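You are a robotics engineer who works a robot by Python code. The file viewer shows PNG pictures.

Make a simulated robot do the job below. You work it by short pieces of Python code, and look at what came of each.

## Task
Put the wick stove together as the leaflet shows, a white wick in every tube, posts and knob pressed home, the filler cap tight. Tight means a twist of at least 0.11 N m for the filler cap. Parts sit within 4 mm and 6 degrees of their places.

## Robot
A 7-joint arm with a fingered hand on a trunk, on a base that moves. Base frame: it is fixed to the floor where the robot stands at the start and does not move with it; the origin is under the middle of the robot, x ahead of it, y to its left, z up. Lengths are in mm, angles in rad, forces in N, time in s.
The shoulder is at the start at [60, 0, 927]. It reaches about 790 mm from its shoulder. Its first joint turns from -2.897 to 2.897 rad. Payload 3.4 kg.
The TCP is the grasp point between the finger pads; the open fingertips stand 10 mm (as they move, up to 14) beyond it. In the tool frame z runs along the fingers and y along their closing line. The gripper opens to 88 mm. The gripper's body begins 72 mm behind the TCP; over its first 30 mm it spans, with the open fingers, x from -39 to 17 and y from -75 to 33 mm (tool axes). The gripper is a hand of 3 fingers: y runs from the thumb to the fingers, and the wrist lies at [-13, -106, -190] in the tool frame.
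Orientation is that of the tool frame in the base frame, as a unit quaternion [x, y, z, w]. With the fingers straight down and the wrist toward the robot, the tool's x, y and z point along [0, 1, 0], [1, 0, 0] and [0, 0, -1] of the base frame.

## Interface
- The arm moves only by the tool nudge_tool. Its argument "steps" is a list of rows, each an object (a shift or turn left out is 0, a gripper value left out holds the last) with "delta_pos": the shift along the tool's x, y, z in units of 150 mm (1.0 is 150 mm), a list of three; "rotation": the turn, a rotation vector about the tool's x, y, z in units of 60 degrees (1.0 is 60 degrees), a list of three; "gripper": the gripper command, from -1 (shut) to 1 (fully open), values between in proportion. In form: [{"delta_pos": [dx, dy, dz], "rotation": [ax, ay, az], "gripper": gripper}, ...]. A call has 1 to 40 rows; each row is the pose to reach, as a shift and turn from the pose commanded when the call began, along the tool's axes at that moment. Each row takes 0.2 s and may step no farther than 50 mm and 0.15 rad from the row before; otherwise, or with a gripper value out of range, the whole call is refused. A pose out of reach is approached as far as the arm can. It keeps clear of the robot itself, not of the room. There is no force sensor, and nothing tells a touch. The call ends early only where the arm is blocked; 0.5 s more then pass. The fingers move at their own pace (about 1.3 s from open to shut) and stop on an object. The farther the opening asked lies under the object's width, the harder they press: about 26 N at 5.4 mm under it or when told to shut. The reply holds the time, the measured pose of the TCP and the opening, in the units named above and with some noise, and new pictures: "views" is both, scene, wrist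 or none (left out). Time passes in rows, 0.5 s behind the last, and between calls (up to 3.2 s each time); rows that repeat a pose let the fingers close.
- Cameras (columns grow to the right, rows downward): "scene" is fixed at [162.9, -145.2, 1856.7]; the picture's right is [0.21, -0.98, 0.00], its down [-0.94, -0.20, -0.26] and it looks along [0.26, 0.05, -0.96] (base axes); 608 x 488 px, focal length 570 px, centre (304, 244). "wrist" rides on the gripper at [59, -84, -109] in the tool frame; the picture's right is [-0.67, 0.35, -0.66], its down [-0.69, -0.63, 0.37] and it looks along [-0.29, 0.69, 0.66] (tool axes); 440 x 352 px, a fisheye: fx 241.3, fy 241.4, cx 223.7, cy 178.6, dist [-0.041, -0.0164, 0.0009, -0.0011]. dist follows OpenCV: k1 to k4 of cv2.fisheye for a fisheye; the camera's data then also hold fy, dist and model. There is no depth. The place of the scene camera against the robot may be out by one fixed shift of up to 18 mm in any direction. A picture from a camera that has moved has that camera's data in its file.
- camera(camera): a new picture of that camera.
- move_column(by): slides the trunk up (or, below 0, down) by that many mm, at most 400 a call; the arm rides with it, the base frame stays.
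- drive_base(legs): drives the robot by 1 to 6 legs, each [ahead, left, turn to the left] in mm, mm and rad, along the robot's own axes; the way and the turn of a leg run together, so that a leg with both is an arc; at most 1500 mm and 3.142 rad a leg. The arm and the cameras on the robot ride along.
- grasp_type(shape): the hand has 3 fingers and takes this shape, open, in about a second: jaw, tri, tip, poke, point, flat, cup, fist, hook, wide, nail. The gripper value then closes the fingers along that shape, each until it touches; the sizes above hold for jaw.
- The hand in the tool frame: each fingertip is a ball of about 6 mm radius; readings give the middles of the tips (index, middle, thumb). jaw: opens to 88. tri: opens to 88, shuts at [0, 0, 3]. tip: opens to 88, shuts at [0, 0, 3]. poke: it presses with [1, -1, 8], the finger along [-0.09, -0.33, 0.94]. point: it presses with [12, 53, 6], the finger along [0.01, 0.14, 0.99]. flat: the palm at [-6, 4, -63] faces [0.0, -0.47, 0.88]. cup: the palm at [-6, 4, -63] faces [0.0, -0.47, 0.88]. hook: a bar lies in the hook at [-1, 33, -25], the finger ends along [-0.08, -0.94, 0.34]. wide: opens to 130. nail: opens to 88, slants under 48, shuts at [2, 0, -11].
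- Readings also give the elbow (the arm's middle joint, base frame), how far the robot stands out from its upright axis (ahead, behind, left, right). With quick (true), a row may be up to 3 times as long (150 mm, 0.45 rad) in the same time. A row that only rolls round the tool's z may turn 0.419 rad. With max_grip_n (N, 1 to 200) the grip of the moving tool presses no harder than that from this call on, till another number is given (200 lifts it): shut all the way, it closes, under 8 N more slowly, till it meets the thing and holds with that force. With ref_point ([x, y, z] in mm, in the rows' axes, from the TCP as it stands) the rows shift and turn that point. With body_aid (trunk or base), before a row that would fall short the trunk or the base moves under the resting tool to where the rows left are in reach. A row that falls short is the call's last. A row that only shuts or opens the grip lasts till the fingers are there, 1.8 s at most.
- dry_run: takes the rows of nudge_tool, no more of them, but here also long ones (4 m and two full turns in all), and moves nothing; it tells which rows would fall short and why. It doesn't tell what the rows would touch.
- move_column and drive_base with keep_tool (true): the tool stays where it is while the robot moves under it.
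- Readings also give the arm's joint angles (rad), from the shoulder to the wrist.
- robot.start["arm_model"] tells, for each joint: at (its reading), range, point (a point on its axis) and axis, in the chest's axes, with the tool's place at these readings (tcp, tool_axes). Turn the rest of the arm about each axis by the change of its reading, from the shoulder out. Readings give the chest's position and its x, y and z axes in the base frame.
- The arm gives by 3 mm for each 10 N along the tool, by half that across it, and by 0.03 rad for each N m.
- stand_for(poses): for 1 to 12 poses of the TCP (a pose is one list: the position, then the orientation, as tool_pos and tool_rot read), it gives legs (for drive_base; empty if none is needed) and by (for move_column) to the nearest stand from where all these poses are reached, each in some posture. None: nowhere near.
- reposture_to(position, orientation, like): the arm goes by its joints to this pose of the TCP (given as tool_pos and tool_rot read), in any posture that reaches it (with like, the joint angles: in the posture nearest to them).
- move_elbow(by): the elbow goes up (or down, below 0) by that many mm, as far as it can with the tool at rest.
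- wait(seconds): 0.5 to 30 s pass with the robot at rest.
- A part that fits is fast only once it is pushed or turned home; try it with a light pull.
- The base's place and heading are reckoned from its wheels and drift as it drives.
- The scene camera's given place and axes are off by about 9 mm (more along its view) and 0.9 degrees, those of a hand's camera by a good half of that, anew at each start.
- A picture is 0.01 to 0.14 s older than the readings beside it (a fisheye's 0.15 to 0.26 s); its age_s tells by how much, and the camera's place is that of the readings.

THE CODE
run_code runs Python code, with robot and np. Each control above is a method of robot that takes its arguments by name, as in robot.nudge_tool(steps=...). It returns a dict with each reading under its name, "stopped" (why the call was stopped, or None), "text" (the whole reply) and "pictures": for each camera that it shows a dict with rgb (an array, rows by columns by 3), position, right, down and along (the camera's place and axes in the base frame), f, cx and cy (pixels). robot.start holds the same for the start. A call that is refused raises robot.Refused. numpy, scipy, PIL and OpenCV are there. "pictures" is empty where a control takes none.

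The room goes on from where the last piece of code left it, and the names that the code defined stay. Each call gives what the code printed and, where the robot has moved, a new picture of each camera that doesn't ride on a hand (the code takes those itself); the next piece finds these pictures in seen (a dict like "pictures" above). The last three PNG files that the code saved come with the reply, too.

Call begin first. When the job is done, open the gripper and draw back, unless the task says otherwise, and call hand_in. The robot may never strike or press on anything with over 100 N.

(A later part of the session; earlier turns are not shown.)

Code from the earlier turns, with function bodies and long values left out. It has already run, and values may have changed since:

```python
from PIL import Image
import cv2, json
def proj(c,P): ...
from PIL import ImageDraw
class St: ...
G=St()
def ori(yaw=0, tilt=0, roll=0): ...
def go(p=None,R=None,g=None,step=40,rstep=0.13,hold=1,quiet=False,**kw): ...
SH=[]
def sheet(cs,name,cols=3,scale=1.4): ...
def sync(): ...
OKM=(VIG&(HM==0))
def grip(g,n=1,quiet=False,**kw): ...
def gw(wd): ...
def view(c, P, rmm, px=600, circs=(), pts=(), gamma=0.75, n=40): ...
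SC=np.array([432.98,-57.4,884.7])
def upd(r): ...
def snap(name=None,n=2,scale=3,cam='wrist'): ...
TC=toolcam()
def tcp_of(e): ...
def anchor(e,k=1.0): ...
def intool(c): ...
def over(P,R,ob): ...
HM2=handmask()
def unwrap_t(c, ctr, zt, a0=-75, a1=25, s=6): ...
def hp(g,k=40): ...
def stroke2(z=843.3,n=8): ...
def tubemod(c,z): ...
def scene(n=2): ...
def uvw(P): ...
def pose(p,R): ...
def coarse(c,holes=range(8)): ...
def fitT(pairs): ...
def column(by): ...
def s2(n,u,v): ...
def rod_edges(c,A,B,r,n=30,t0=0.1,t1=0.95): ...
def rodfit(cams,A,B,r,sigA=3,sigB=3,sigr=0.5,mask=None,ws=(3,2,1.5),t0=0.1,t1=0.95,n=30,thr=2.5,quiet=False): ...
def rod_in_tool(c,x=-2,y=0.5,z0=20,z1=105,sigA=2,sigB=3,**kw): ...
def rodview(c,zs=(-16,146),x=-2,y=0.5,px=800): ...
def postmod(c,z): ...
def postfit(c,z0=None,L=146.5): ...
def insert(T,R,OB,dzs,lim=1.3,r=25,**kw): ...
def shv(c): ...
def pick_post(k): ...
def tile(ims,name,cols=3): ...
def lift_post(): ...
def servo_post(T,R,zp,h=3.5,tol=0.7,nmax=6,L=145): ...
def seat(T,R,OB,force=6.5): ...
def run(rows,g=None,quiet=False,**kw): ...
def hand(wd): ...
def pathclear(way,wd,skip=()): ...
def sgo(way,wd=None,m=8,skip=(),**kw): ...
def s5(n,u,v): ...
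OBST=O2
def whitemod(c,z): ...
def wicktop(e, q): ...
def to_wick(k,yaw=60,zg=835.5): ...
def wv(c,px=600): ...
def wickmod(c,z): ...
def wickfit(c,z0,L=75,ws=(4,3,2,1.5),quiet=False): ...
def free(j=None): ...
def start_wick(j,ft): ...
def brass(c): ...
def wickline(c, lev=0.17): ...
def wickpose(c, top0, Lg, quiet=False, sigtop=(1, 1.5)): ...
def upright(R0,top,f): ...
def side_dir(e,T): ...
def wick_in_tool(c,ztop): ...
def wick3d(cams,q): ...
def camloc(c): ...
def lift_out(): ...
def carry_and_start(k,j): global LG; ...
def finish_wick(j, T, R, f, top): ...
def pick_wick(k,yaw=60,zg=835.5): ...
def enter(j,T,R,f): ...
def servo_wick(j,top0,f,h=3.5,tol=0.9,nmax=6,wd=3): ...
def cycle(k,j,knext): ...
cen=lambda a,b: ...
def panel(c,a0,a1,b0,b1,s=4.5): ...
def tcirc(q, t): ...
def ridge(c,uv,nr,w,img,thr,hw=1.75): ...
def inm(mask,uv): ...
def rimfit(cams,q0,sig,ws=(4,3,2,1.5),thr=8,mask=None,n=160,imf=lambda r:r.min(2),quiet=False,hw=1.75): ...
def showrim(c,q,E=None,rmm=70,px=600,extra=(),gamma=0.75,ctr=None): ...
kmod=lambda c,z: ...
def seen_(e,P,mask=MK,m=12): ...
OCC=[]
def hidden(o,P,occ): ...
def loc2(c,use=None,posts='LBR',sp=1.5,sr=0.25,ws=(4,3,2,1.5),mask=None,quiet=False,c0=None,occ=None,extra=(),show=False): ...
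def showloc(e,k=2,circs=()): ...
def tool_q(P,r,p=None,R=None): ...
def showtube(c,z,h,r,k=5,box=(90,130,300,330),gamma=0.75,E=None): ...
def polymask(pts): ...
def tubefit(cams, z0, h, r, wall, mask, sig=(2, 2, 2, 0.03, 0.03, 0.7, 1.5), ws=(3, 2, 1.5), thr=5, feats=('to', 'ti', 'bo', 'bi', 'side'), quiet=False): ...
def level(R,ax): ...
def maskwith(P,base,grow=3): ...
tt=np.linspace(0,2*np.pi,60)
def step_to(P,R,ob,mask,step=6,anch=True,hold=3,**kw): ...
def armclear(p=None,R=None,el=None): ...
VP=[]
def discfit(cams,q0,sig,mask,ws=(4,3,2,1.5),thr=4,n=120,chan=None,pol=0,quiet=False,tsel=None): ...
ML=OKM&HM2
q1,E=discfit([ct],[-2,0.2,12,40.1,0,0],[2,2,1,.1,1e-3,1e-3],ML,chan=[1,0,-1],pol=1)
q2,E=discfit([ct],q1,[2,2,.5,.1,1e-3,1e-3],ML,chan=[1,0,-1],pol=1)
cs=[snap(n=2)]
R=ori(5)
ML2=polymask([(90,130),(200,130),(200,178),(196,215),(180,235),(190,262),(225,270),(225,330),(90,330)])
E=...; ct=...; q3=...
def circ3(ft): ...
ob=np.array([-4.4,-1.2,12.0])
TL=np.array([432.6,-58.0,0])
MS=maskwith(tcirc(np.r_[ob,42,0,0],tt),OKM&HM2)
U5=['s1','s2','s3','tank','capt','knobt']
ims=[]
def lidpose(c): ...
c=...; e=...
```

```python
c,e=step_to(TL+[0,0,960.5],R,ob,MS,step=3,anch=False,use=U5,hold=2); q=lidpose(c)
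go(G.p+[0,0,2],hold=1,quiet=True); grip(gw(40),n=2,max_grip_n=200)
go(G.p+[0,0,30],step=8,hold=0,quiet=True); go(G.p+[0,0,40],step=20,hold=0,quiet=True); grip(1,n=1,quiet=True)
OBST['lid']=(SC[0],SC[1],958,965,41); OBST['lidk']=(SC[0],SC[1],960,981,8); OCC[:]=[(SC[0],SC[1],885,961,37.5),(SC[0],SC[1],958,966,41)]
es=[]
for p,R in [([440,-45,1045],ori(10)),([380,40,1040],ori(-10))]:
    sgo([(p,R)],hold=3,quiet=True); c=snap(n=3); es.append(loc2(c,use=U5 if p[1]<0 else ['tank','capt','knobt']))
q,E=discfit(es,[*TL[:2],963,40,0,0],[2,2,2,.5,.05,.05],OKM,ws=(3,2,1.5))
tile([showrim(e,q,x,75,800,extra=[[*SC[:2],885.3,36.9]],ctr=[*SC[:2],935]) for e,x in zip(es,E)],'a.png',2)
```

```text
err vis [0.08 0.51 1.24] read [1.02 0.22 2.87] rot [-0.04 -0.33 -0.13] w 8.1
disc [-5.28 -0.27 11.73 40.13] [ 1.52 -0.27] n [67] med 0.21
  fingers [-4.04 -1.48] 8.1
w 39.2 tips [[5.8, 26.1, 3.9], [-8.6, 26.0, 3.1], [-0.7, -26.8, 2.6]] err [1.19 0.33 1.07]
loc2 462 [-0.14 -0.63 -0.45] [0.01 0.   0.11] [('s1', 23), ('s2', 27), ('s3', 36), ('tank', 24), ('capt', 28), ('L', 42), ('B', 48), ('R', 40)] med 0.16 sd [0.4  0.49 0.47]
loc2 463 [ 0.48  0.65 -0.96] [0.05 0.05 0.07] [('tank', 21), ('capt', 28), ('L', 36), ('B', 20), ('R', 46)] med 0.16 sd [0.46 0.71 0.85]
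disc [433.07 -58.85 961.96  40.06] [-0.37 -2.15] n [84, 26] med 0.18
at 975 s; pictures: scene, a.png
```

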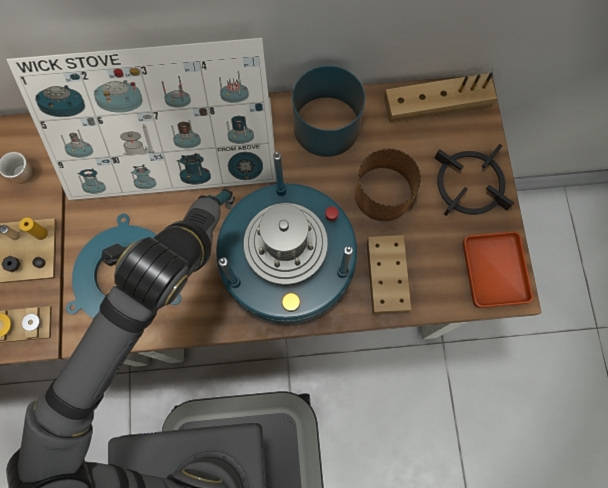

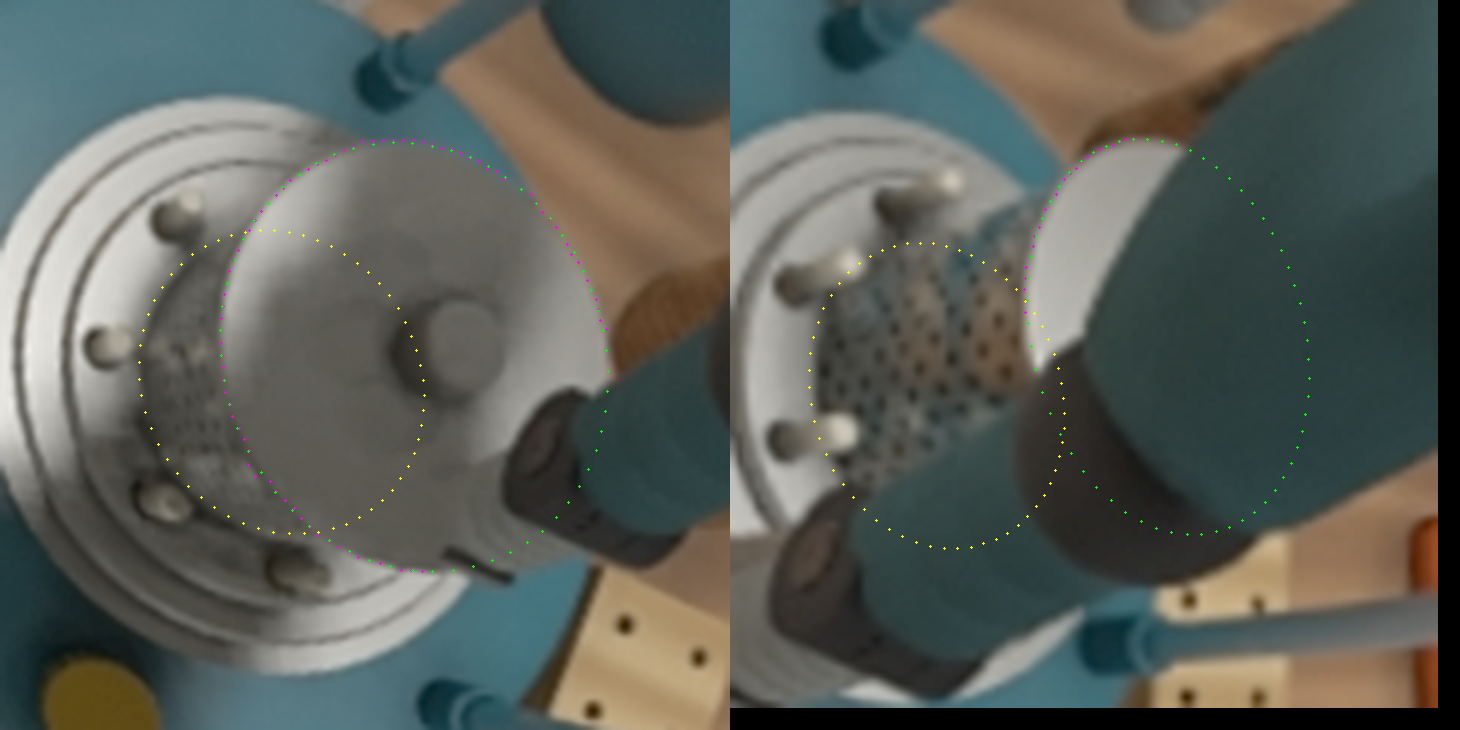

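```python
es=[]
sgo([([330,120,1040],ori(-20)),([290,100,880],ori(-35))],hold=3,quiet=True); print(armclear()); c=snap(n=4); es.append(loc2(c,use=['tank','capt','knobt'],sp=1,sr=0.15))
sgo([([390,160,880],ori(-55))],hold=3,quiet=True); print(armclear()); c=snap(n=4); es.append(loc2(c,use=['tank','capt','knobt'],sp=1,sr=0.15)); VP+=[SH[-2],SH[-1]]
tile([view(e,[*SC[:2],945],75,850,[[*TL[:2],962,40],[*SC[:2],885.3,36.9]],n=24) for e in es],'a.png',2)
```

```text
([(137.3, 'table'), (159.1, 'postL')], array([-80., 240., 945.]))
loc2 464 [-0.28  0.52 -0.59] [-0.    0.16 -0.01] [('tank', 5), ('L', 17), ('B', 48), ('R', 23)] med 0.1 sd [0.25 0.4  0.8 ]
([(126.9, 'table'), (177.7, 'postL')], array([ 36., 243., 935.]))
loc2 465 [ 0.42  0.3  -0.39] [0.05 0.06 0.09] [('tank', 7), ('B', 47), ('R', 10)] med 0.15 sd [0.73 0.55 0.8 ]
at 986 s; pictures: scene, a.png
```

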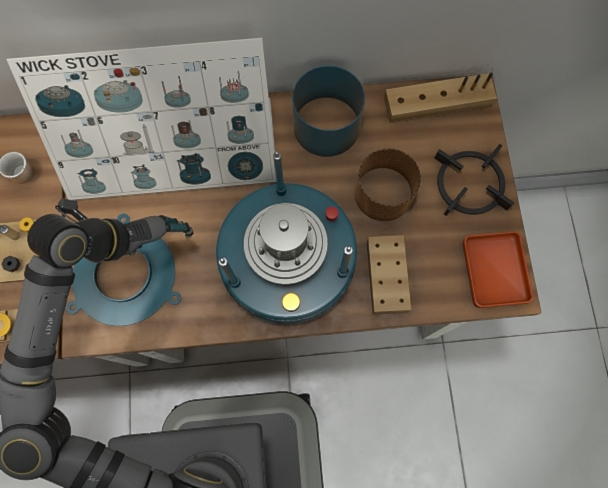

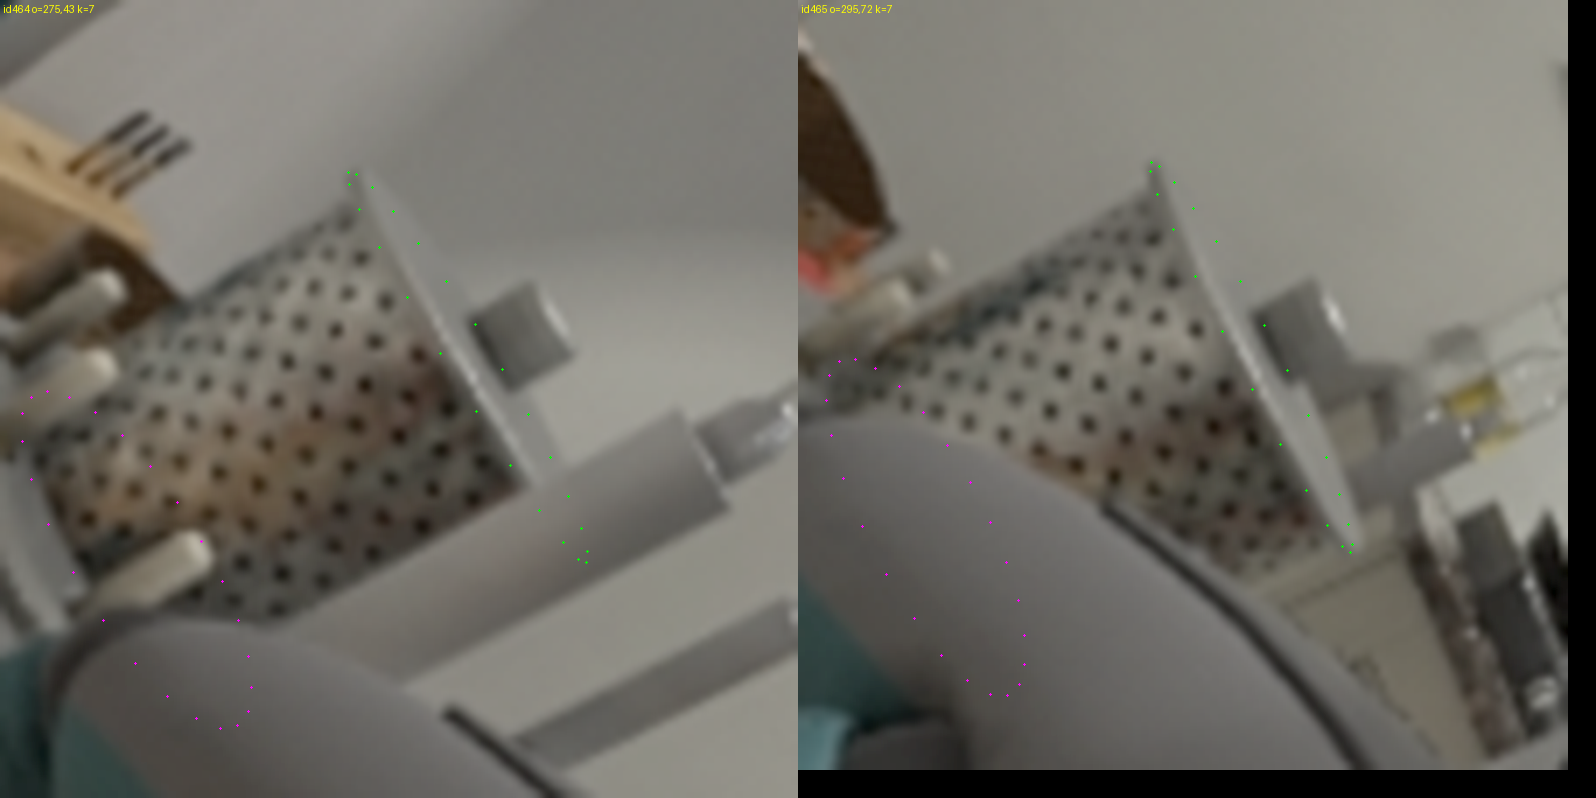

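```python
sgo([([340,130,1000],ori(-20)),([350,90,1060],ori(10))],hold=1,quiet=True)
r=robot.move_column(by=150); upd(r); sync(); print(G.p,r['chest position'],r['robot x, y, heading'])
r=robot.drive_base(legs=[[0,-400,0],[95,0,0]]); upd(r); sync(); print(r['stopped'],G.p,r['robot x, y, heading'])
prs=[]
for p,R in [([470,-90,1085],ori(30)),([480,-110,1070],ori(55))]:
    sgo([(p,R)],hold=3,quiet=True); c=snap(n=3); e=loc2(c,use=U5,sp=4,sr=0.4,ws=(8,6,4,3,2,1.5)); prs.append((c,e)); print(G.last['joint angles'],armclear())
tile([showloc(e,2,[[*TL[:2],962,40]]) for c,e in prs],'a.png',2)
```

```text
[ 348.48   90.93 1209.97] [-78.4, -17.6, 1016.1] [-82.5, -16.9, 0.289]
None [ 555.68 -257.91 1210.77] [124.0, -368.3, 0.287]
loc2 466 [ 0.36  0.87 -0.09] [-0.11 -0.02  0.15] [('s1', 38), ('s2', 40), ('s3', 40), ('tank', 38), ('capt', 28), ('knobt', 14), ('L', 39), ('B', 48), ('R', 41)] med 0.12 sd [0.4  0.56 0.42]
[-1.901, 0.972, -2.161, 1.939, 1.117, 1.246, -0.567] ([(215.2, 'postR'), (253.7, 'postL')], array([  87., -171., 1179.]))
loc2 467 [-0.21  0.66 -0.07] [-0.09 -0.01  0.05] [('s1', 40), ('s2', 40), ('s3', 40), ('tank', 34), ('capt', 28), ('knobt', 14), ('L', 48), ('B', 48), ('R', 41)] med 0.15 sd [0.52 0.54 0.47]
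[-1.864, 0.73, -2.11, 1.97, 1.182, 1.278, -1.112] ([(205.3, 'postR'), (262.2, 'lidk')], array([ 120., -204., 1224.]))
at 1006 s; pictures: scene, a.png
```

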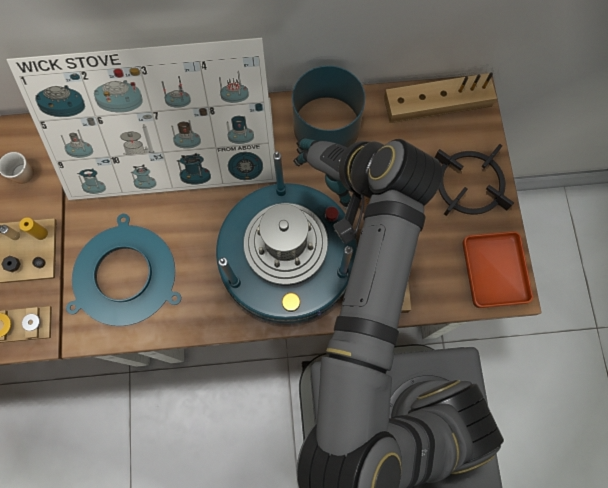

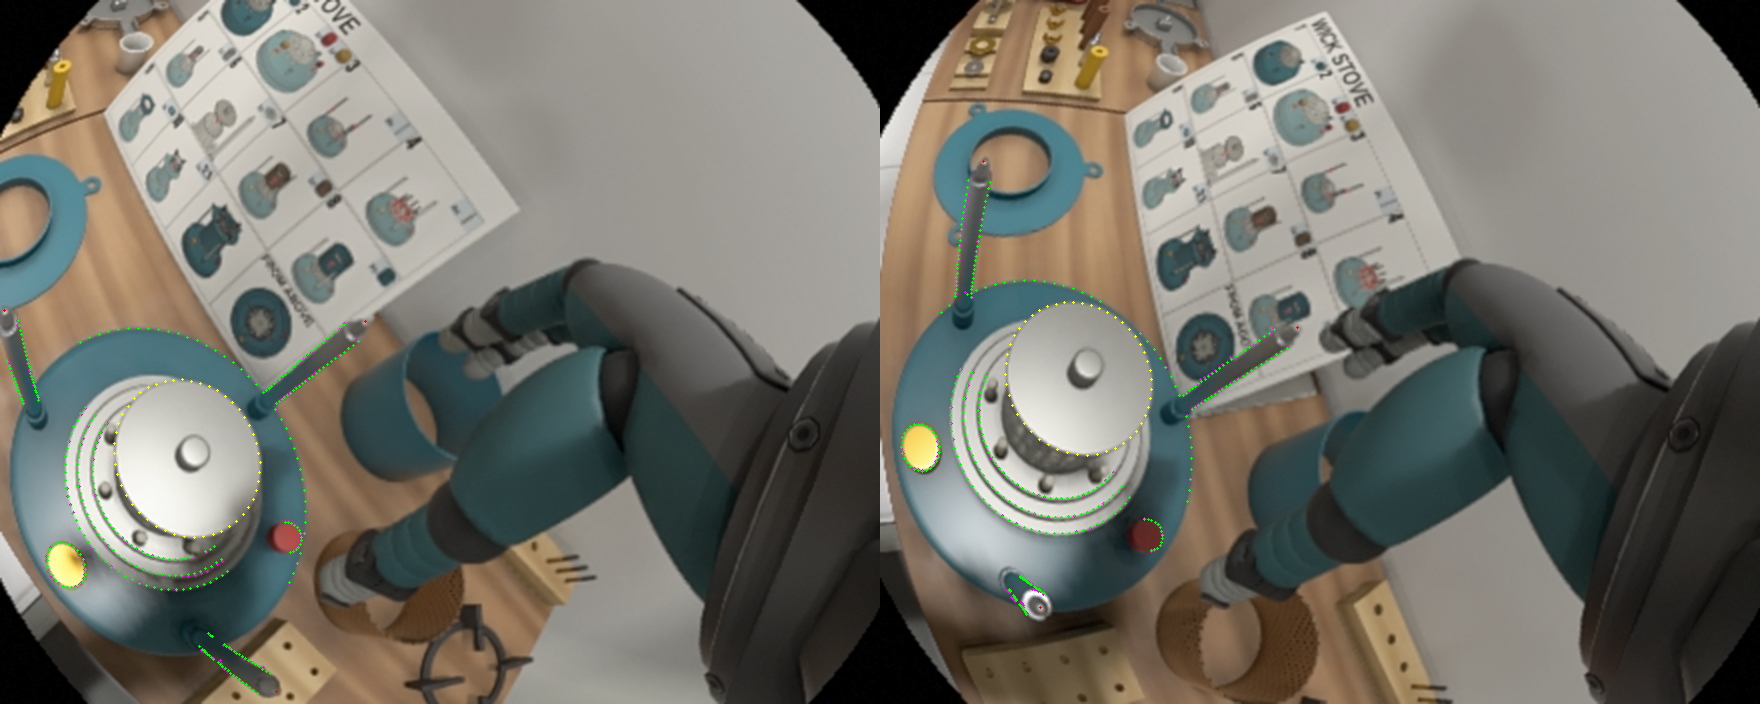

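```python
fitT(prs); sync()
sgo([([600,-220,1060],ori(17)),([601,-220,960],ori(17))],hold=3,quiet=True); cJ=snap(n=3); print(armclear(),G.last['joint angles'])
r=robot.grasp_type(shape='wide'); upd(r); print(r['text']); WD={}
for g in (1,0.75,0.5,0.2,1):
    grip(g,n=3); WD[g]=(snap(n=2),np.array(G.last['fingertips']))
sheet([cJ]+[WD[g][0] for g in (1,0.75,0.5)],'a.png',2,2)
```

```text
rot [[-0.11 -0.02  0.73]
 [-0.09 -0.01  0.63]]
t [[-1.77 -3.78  0.28]
 [-2.46 -4.02  0.3 ]]
T [-2.12 -3.9   0.29] 0.6763917360295193
([(127.0, 'postR'), (197.1, 'lid')], array([ 211., -175., 1207.])) [-1.316, 0.764, -1.688, 2.051, 1.311, 0.846, -0.925]
t: 1013.5
tool_pos: [600.3, -225.5, 958.8]
tool_rot: [0.602, 0.799, -0.002, -0.002]
width: 129.4
shape: wide
fingertips: [[4.6, 70.5, -12.0], [-9.0, 70.1, -11.4], [0.1, -70.0, -10.6]]
joint angles: [-1.316, 0.764, -1.688, 2.051, 1.311, 0.848, -0.925]
elbow: [210.0, -171.5, 1204.4]
trunk travel left (down, up): [-490.0, 100.0]
robot x, y, heading: [123.9, -368.4, 0.287]
stands out: [578.0, 279.0, 281.0, 278.0]
chest position: [125.9, -368.2, 1017.6]
chest axes: [[0.9589, 0.2838, 0.0003], [-0.2838, 0.9589, -0.0008], [-0.0005, 0.0007, 1.0]]
w 130.0 tips [[4.9, 69.9, -12.5], [-9.9, 71.5, -10.7], [0.3, -71.4, -13.5]] err [-0.2  -2.3  -0.91]
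w 113.7 tips [[4.9, 61.8, -5.5], [-9.8, 61.9, -4.7], [0.0, -61.9, -5.3]] err [-0.2  -2.3  -0.91]
w 99.3 tips [[4.3, 54.2, -0.9], [-9.9, 55.0, 1.7], [-0.4, -55.8, -2.2]] err [-0.2  -2.3  -0.91]
w 78.5 tips [[4.9, 42.5, 4.7], [-9.0, 43.9, 4.3], [0.1, -42.4, 3.3]] err [-0.2  -2.3  -0.91]
w 129.9 tips [[4.8, 69.8, -12.2], [-10.3, 71.5, -10.7], [-0.4, -70.8, -12.5]] err [-0.2  -2.3  -0.91]
at 1021 s; pictures: scene, a.png
```

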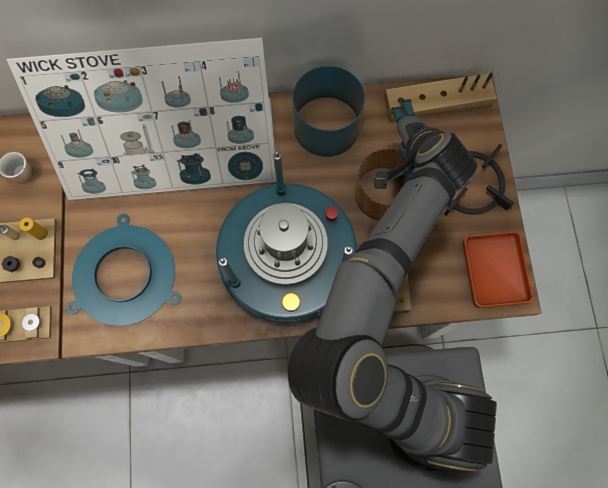

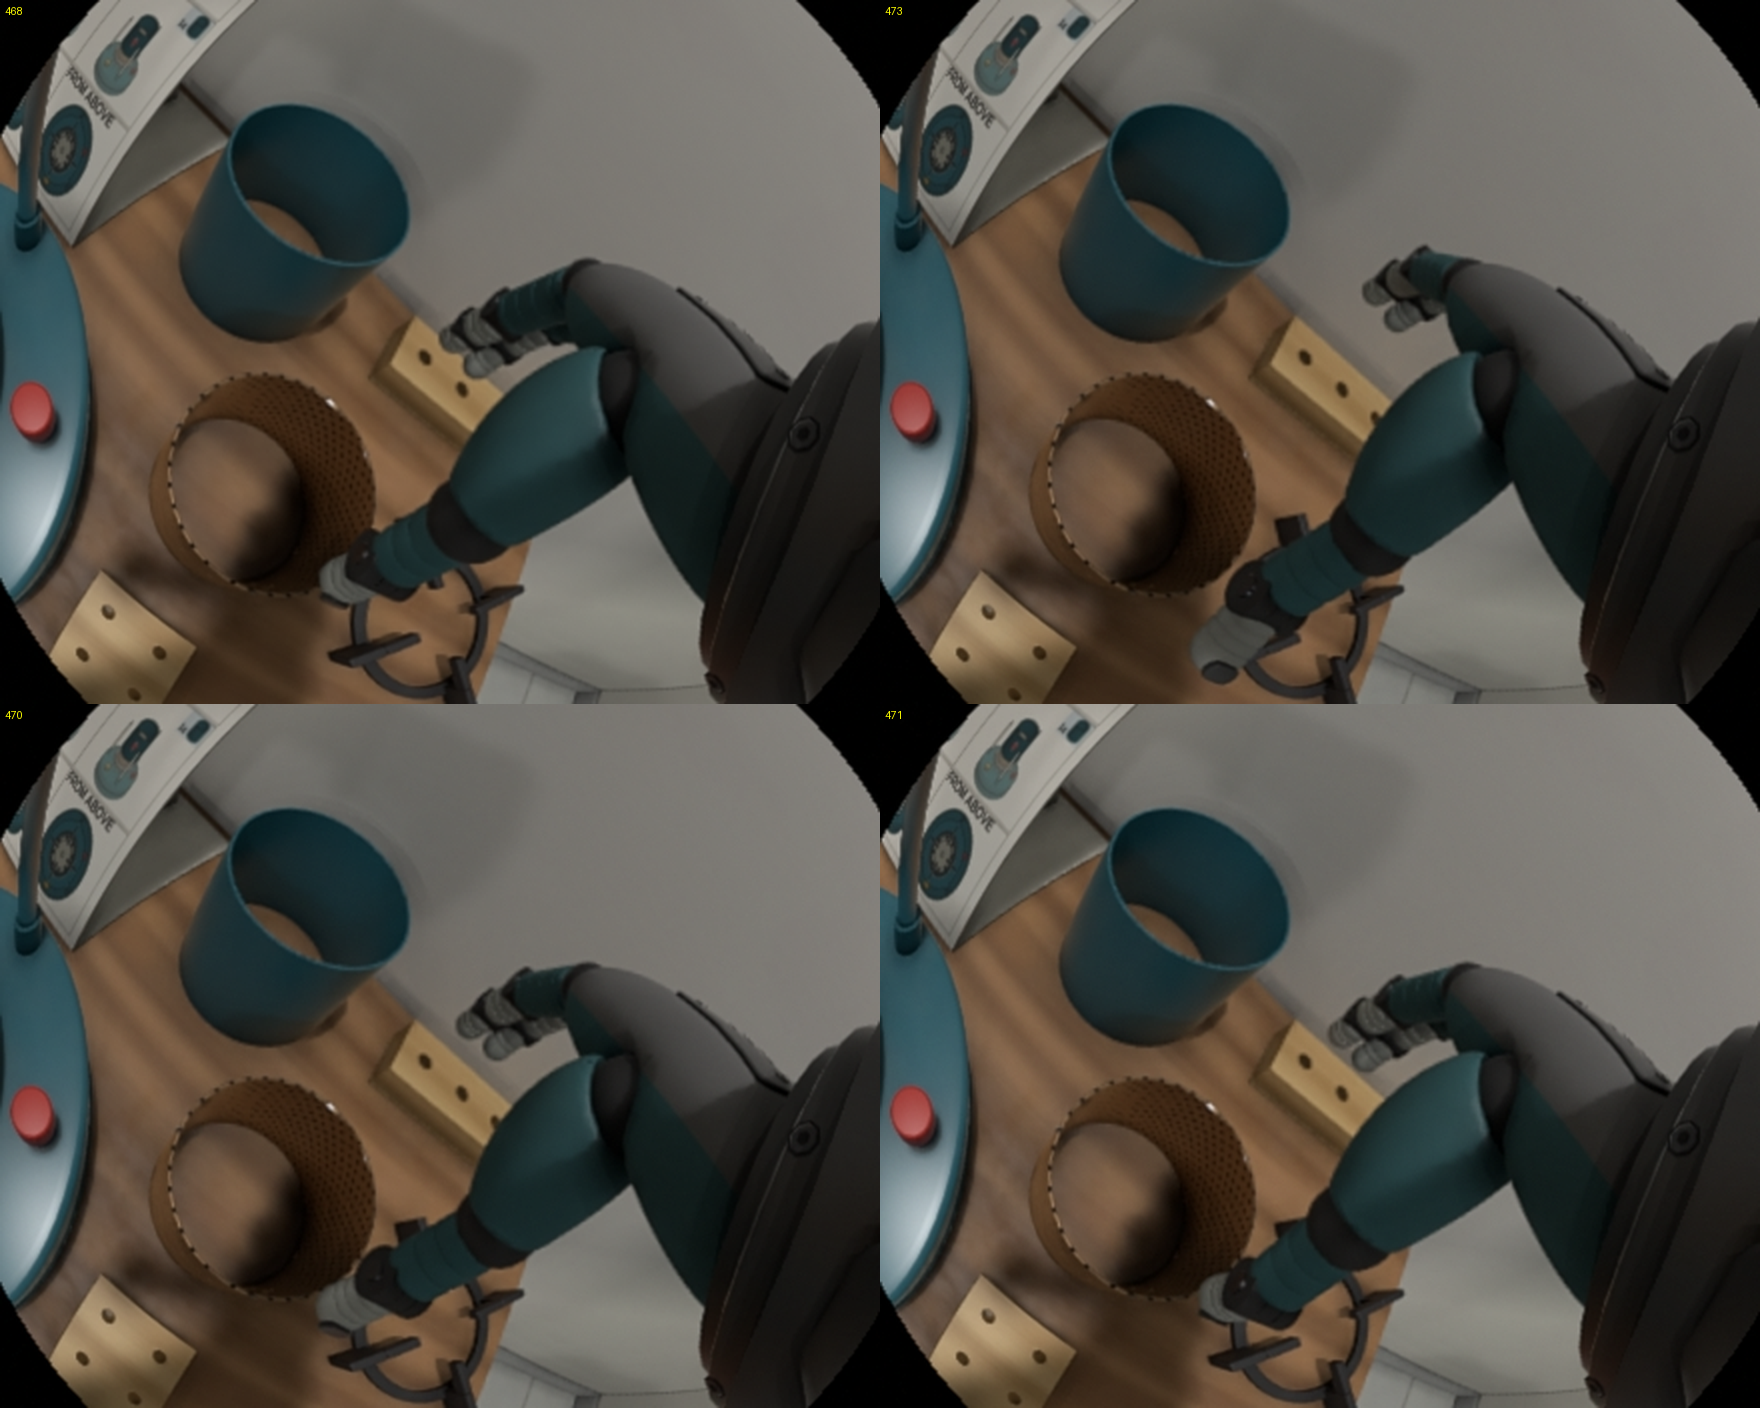

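```python
def plane(c,x,y0,y1,z0,z1,s=6):
    Y,Z=np.meshgrid(y0+(np.arange(int((y1-y0)*s))+.5)/s,z0+(np.arange(int((z1-z0)*s))+.5)/s); uv=proj(TC,np.c_[np.full(Y.size,x),Y.ravel(),Z.ravel()]).astype(np.float32)
    img=cv2.remap(c['rgb'],uv[:,0].reshape(Y.shape),uv[:,1].reshape(Y.shape),cv2.INTER_CUBIC); im=Image.fromarray((255*(img/255)**0.55).astype(np.uint8)); d=ImageDraw.Draw(im)
    for y in range(int(np.ceil(y0/10))*10,int(y1),10):
        d.text(((y-y0)*s-6,0),str(y),fill=(255,255,0))
        for z in range(int(np.ceil(z0/10))*10,int(z1),10): d.ellipse([(y-y0)*s-1,(z-z0)*s-1,(y-y0)*s+1,(z-z0)*s+1],fill=(0,255,0))
    for z in range(int(np.ceil(z0/10))*10,int(z1),10): d.text((0,(z-z0)*s-5),str(z),fill=(255,255,0))
    return im
ims=[]
for c in (WD[1][0],WD[0.75][0],cJ): ims.append(plane(c,0,-95,-5,-80,20))
for c in (WD[1][0],WD[0.75][0],cJ): ims.append(plane(c,5,5,95,-80,20))
tile(ims,'a.png',3)
```

```text
at 1021 s; pictures: a.png
```

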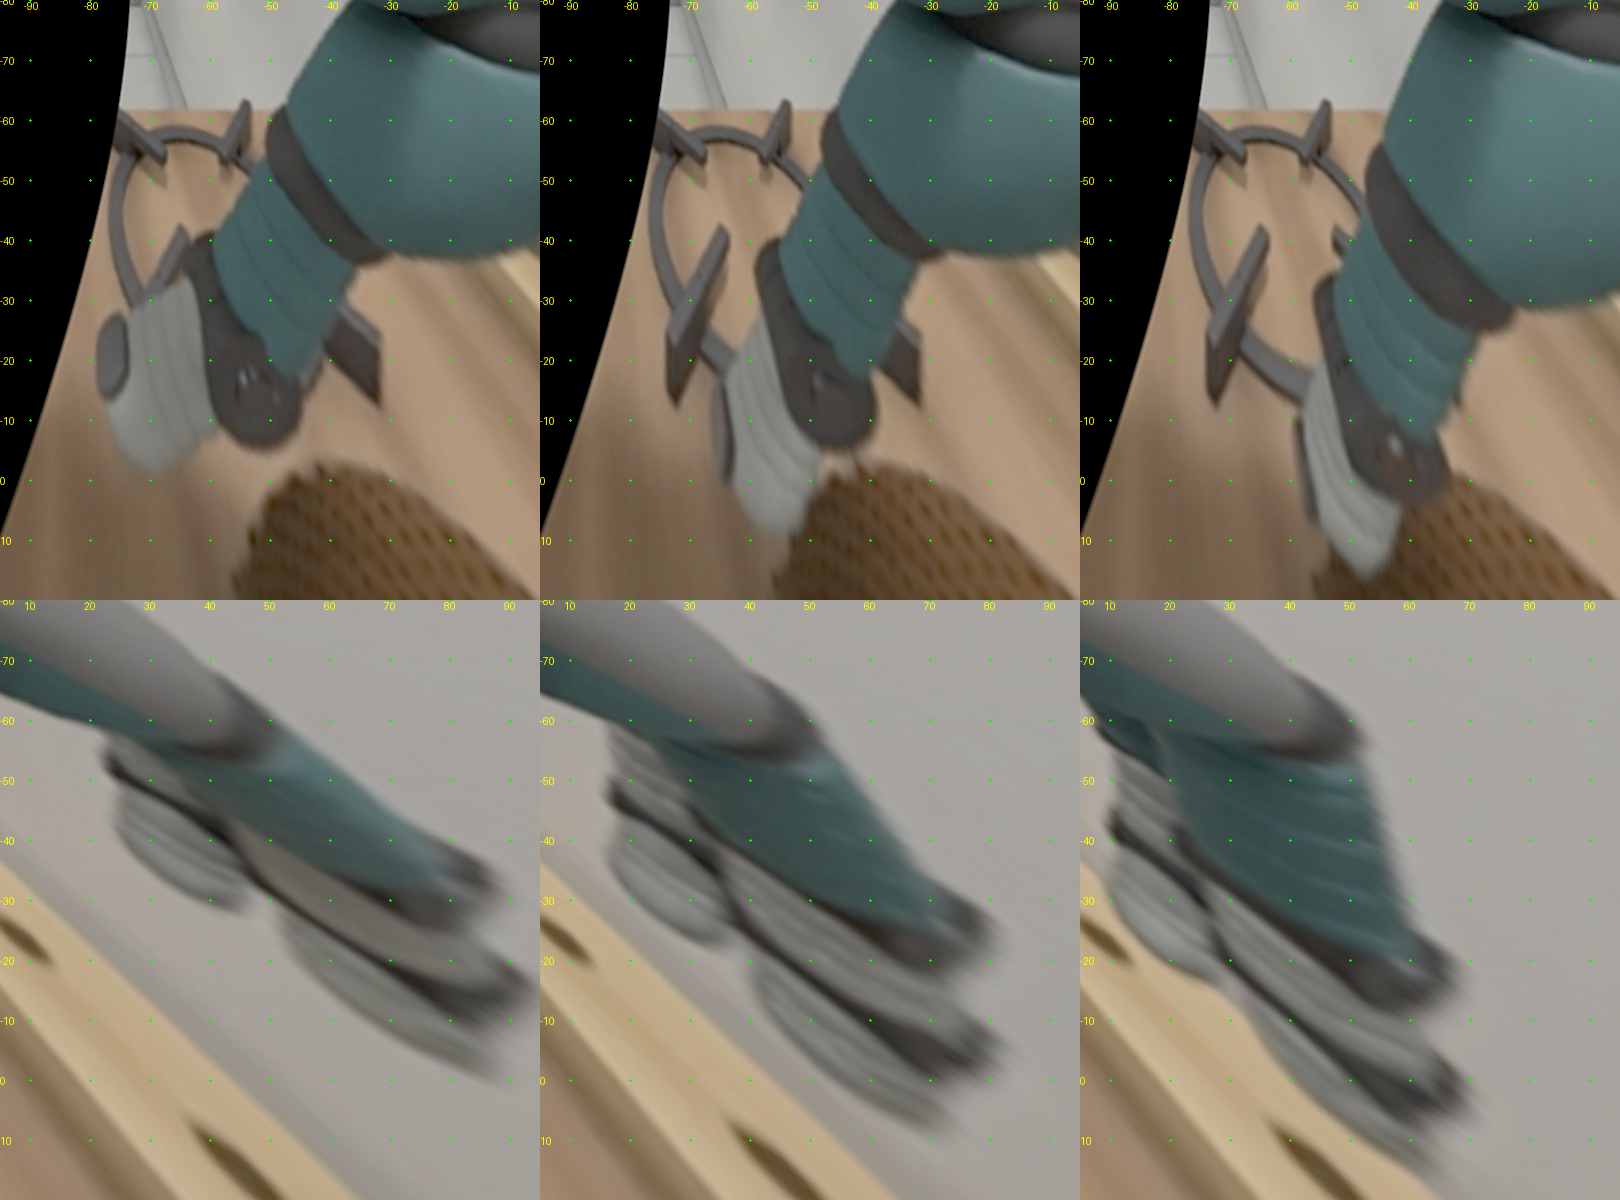

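```python
R=ori(17); tg=over([601.4,-220,0],R,[-2,0,0])
sgo([(tg+[0,0,880],R)],wd=130,hold=3,quiet=True,step=20,m=4); c=snap(n=4); print(armclear())
MW=polymask([(20,40),(230,40),(230,150),(235,172),(228,245),(165,285),(150,320),(150,348),(20,348)])&(OKM|polymask([(100,100),(240,100),(240,330),(100,330)]))
z,bot,E=tubefit([c],[-2,0,29,0,0],91,57.2,2,MW,sig=(3,3,2,.002,.002,1,1.5),ws=(5,4,3,2,1.5),thr=3)
print(G.p+G.R.apply(z[:3]),G.p+G.R.apply(bot),G.mp-G.p)
showtube(intool(c),z,91+z[6],57.2+z[5],4,box=(50,120,300,350),E=E,gamma=0.6).save('a.png')
```

```text
([(73.0, 'postR'), (147.7, 'lid')], array([ 236., -169., 1199.]))
tube top [ 1.25  2.84 29.78] tilt [-0.03  0.21] r 58.33 h 88.96 bot [  1.21   3.16 118.73] {'to': np.int64(23), 'ti': np.int64(39), 'bo': np.int64(49), 'bi': np.int64(27), 'side': np.int64(37)} med 0.21
[ 603.17 -216.06  850.22] [ 603.49 -216.    761.27] [-2.14 -1.74 -0.31]
at 1023 s; pictures: scene, a.png
```

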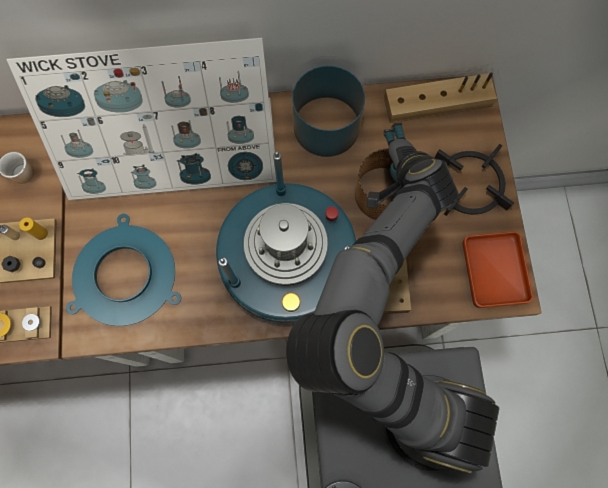

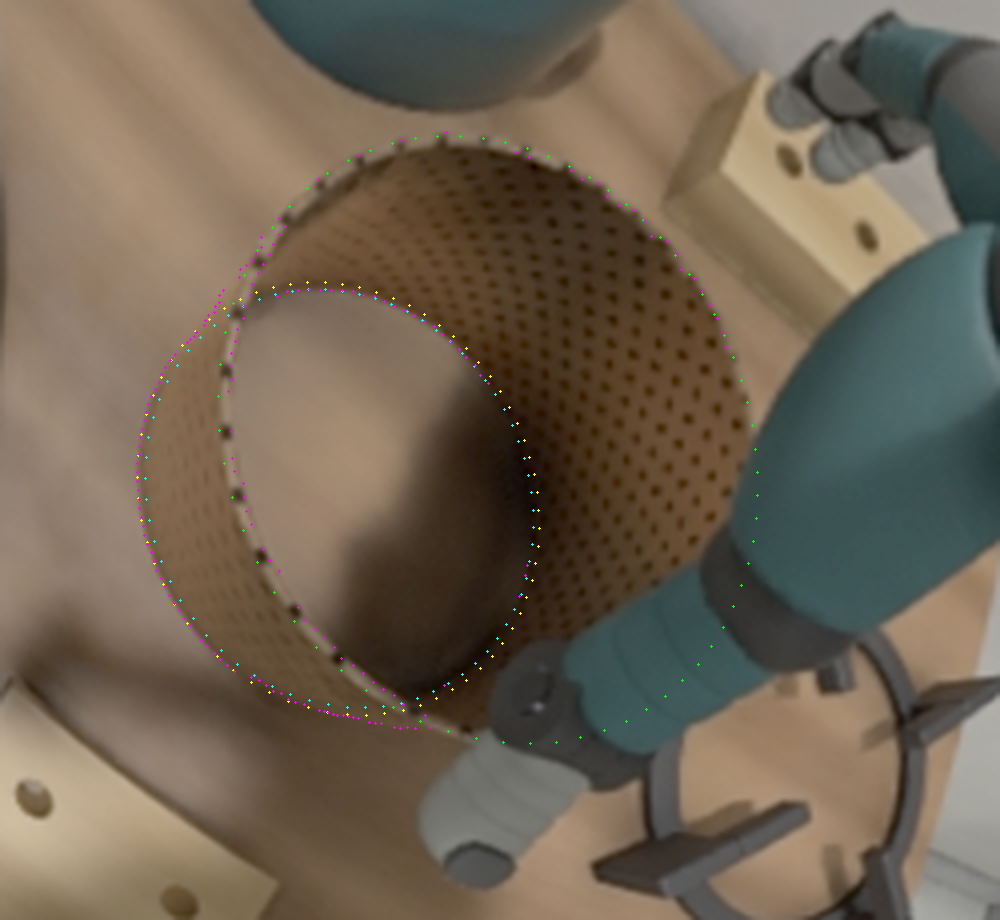

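```python
RO,HO=58.6,89.8
ctr=G.p+G.R.apply([1.0,3.3,30.3]); print(ctr)
go(over(ctr,G.R,[-2,2.0,8]),step=10,hold=2,quiet=True); c=snap(n=3)
z,bot,E=tubefit([c],[-2,2,8,0,0],HO,RO,2,MW,sig=(3,3,2,.002,.002,.05,.05),ws=(3,2,1.5),thr=3)
go(G.p+G.R.apply(z[:3]-[-2,2.0,-10.5]),step=6,hold=3,quiet=True); c=snap(n=3)
z,bot,E=tubefit([c],[-2,2,-10.5,0,0],HO,RO,2,MW,sig=(3,3,2,.002,.002,.05,.05),ws=(3,2,1.5),thr=3)
ims=[showtube(intool(c),z,HO,RO,3,box=(70,110,320,350),E=E,gamma=0.6)]
grip(-1,n=3,max_grip_n=15); c=snap(n=3)
z,bot,E=tubefit([c],z[:5],HO,RO,2,MW,sig=(3,3,2,.01,.01,.05,.05),ws=(3,2,1.5),thr=3); ims.append(showtube(intool(c),z,HO,RO,3,box=(70,110,320,350),gamma=0.6))
tile(ims,'a.png',2)
```

```text
[ 603.68 -216.17  849.7 ]
tube top [-1.53  2.82  9.49] tilt [-0.02  0.26] r 58.62 h 89.79 bot [-1.56  3.22 99.28] {'to': np.int64(18), 'ti': np.int64(40), 'bo': np.int64(49), 'bi': np.int64(34), 'side': np.int64(29)} med 0.23
tube top [ -2.01   1.22 -12.64] tilt [-0.05  0.23] r 58.62 h 89.79 bot [-2.08  1.57 77.14] {'to': np.int64(16), 'ti': np.int64(35), 'bo': np.int64(49), 'bi': np.int64(33), 'side': np.int64(24)} med 0.21
w 119.2 tips [[4.5, 62.1, -6.0], [-10.7, 61.2, -3.7], [0.4, -67.3, -10.7]] err [ 1.58 -0.52  0.49]
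tube top [ -2.45  -0.33 -11.99] tilt [-0.04  0.37] r 58.6 h 89.8 bot [-2.51  0.25 77.81] {'to': np.int64(17), 'ti': np.int64(31), 'bo': np.int64(49), 'bi': np.int64(34), 'side': np.int64(22)} med 0.17
at 1027 s; pictures: scene, a.png
```

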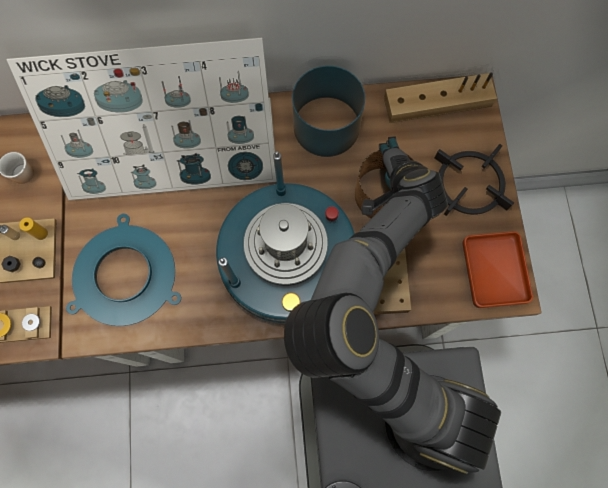

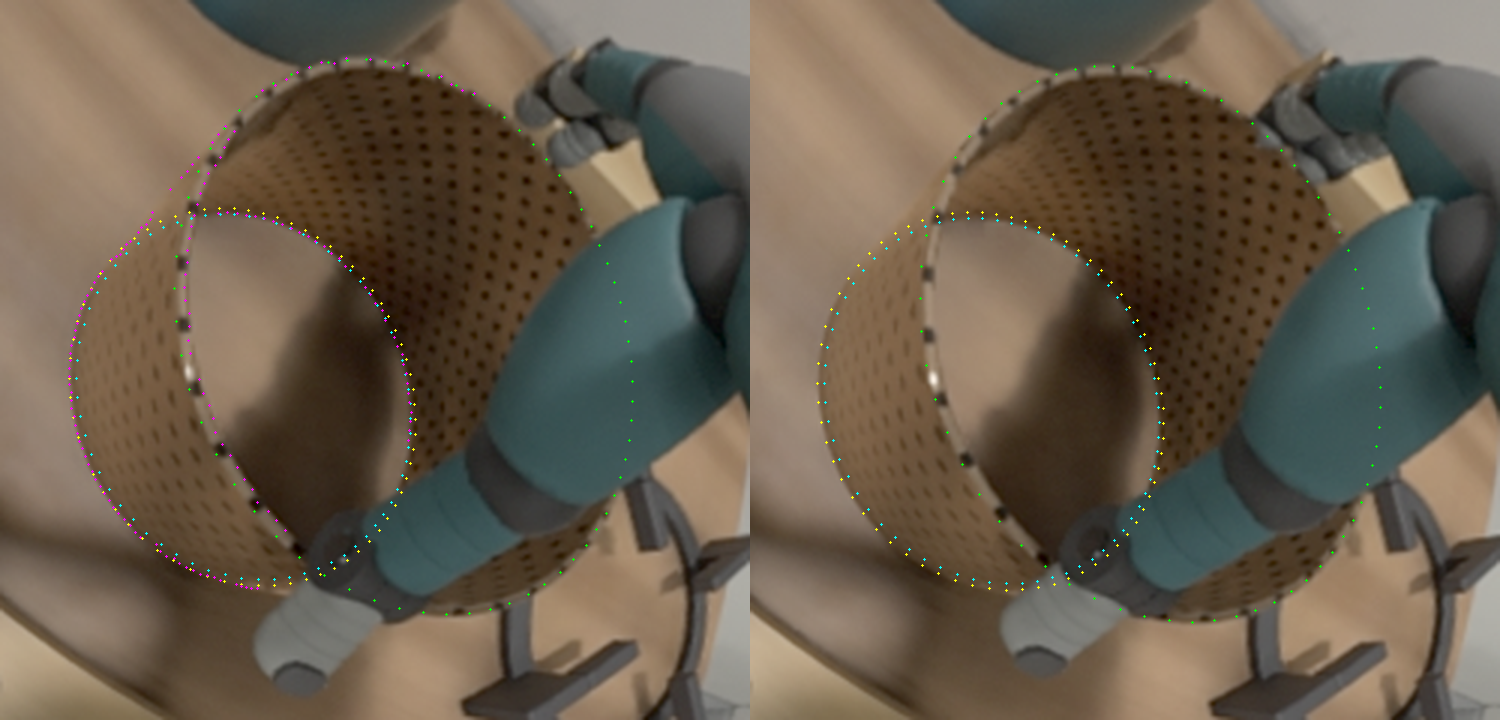

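```python
ims=[]
def tf(c,z,h,r,mask,**kw): return tubefit([c],z[:5],h,r,2,mask,sig=(3,3,4,.03,.03,.05,.05),ws=kw.pop('ws',(4,3,2,1.5)),thr=3,**kw)
for d in (3,4):
    go(G.p+[0,0,d],step=1.5,hold=2,quiet=True); c=snap(n=2); print(G.last['fingertips'],G.mp-G.p); z,bot,E=tf(c,z,HO,RO,MW); ims.append(showtube(intool(c),z,HO,RO,3,box=(70,110,320,350),gamma=0.6))
tile(ims,'a.png',2)
```

```text
[[5.5, 60.8, -4.5], [-9.6, 58.9, -2.4], [0.2, -67.7, -9.9]] [-0.31 -0.85 -0.51]
tube top [-2.68 -1.77 -9.98] tilt [0.1  1.03] r 58.61 h 89.8 bot [-2.51 -0.15 79.8 ] {'to': np.int64(16), 'ti': np.int64(36), 'bo': np.int64(50), 'bi': np.int64(32), 'side': np.int64(22)} med 0.19
[[5.4, 59.6, -4.5], [-10.1, 58.7, -2.1], [-0.1, -66.6, -8.9]] [-2.72 -0.47 -0.91]
tube top [-2.97 -3.42 -7.92] tilt [0.32 1.9 ] r 58.61 h 89.8 bot [-2.46 -0.44 81.83] {'to': np.int64(12), 'ti': np.int64(38), 'bo': np.int64(50), 'bi': np.int64(34), 'side': np.int64(24)} med 0.23
at 1029 s; pictures: scene, a.png
```

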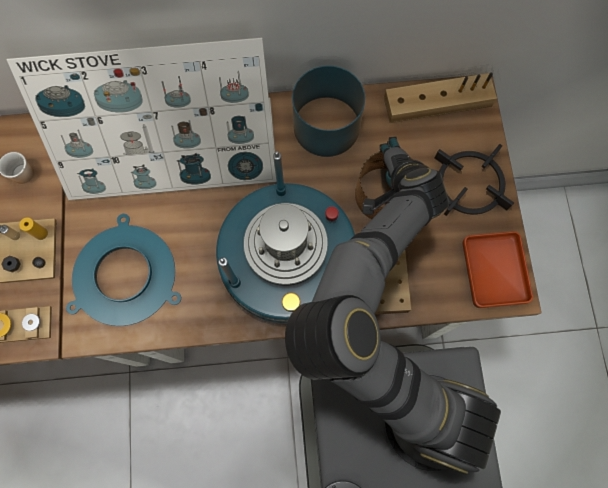

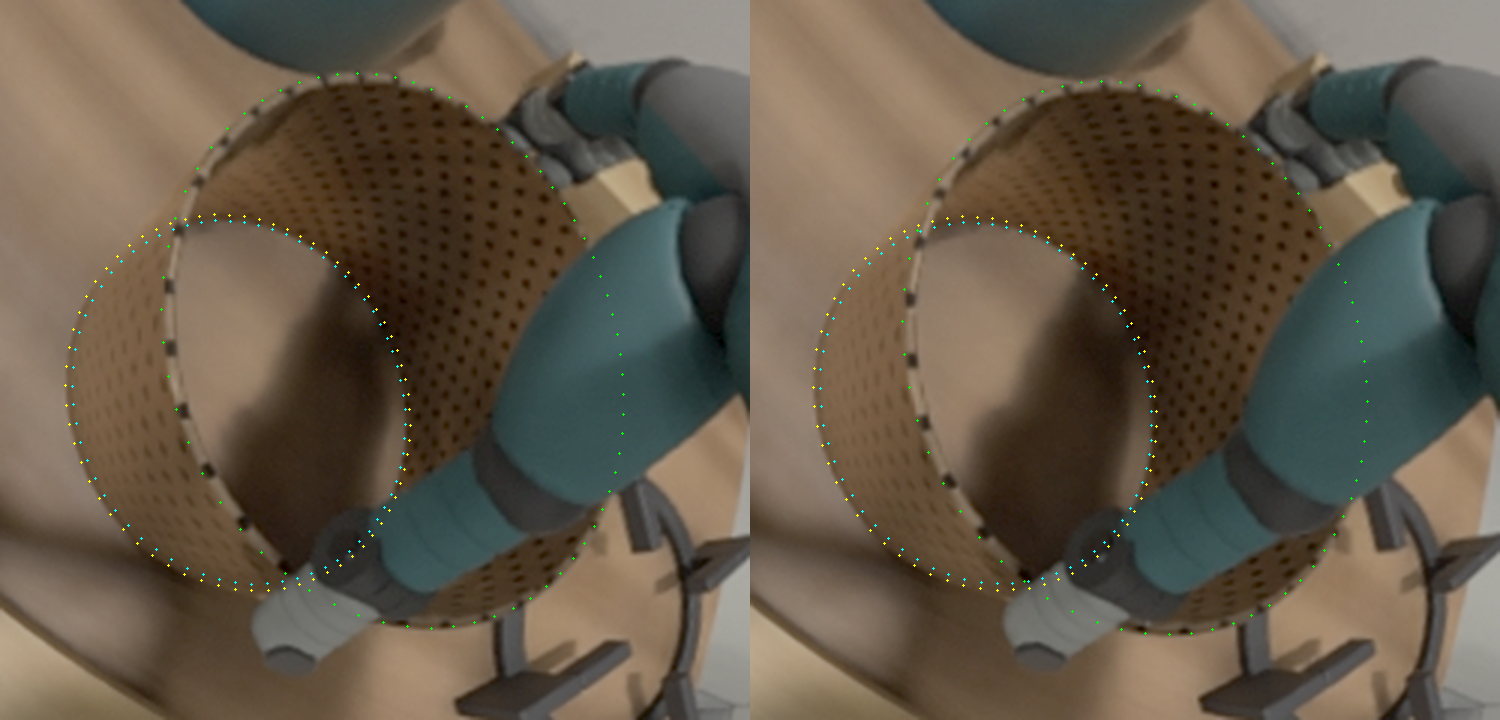

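```python
go(G.p+[0,0,-3.5],step=1.5,hold=2,quiet=True); grip(1,n=3,max_grip_n=200)
go(G.p+[0,0,30],step=8,hold=3,quiet=True); c=snap(n=3); z,bot,E=tf(c,np.array([-2.5,-1.5,22,0,0]),HO,RO,MW,ws=(6,4,3,2,1.5))
ctr=G.p+G.R.apply(z[:3]); print(ctr)
ims=[]
for g in (0.35,0.2,0.05):
    grip(g,n=3); WD[g]=(snap(n=3),np.array(G.last['fingertips']))
for g in (0.5,0.35,0.2): ims.append(plane(WD[g][0],0,-95,-5,-80,20))
for g in (0.5,0.35,0.2): ims.append(plane(WD[g][0],5,5,95,-80,20))
tile(ims,'a.png',3)
```

```text
w 129.9 tips [[5.5, 70.2, -12.6], [-10.2, 71.0, -11.2], [-0.7, -71.1, -12.8]] err [-2.29 -2.67 -0.51]
tube top [-3.67 -2.82 21.73] tilt [0.27 1.57] r 58.6 h 89.8 bot [ -3.25  -0.35 111.49] {'to': np.int64(24), 'ti': np.int64(44), 'bo': np.int64(49), 'bi': np.int64(29), 'side': np.int64(38)} med 0.27
[ 600.21 -218.47  849.48]
w 82.1 tips [[5.5, 49.6, 0.9], [-8.9, 49.6, 2.9], [0.1, -50.2, 0.9]] err [-1.9  -2.06 -0.31]
w 77.0 tips [[5.1, 45.0, 4.3], [-8.4, 45.2, 3.5], [0.3, -45.8, 2.5]] err [-1.9  -2.06 -0.31]
w 67.6 tips [[4.7, 40.0, 4.0], [-9.6, 40.3, 2.5], [-0.1, -41.1, 2.1]] err [-1.9  -2.06 -0.31]
at 1037 s; pictures: scene, a.png
```

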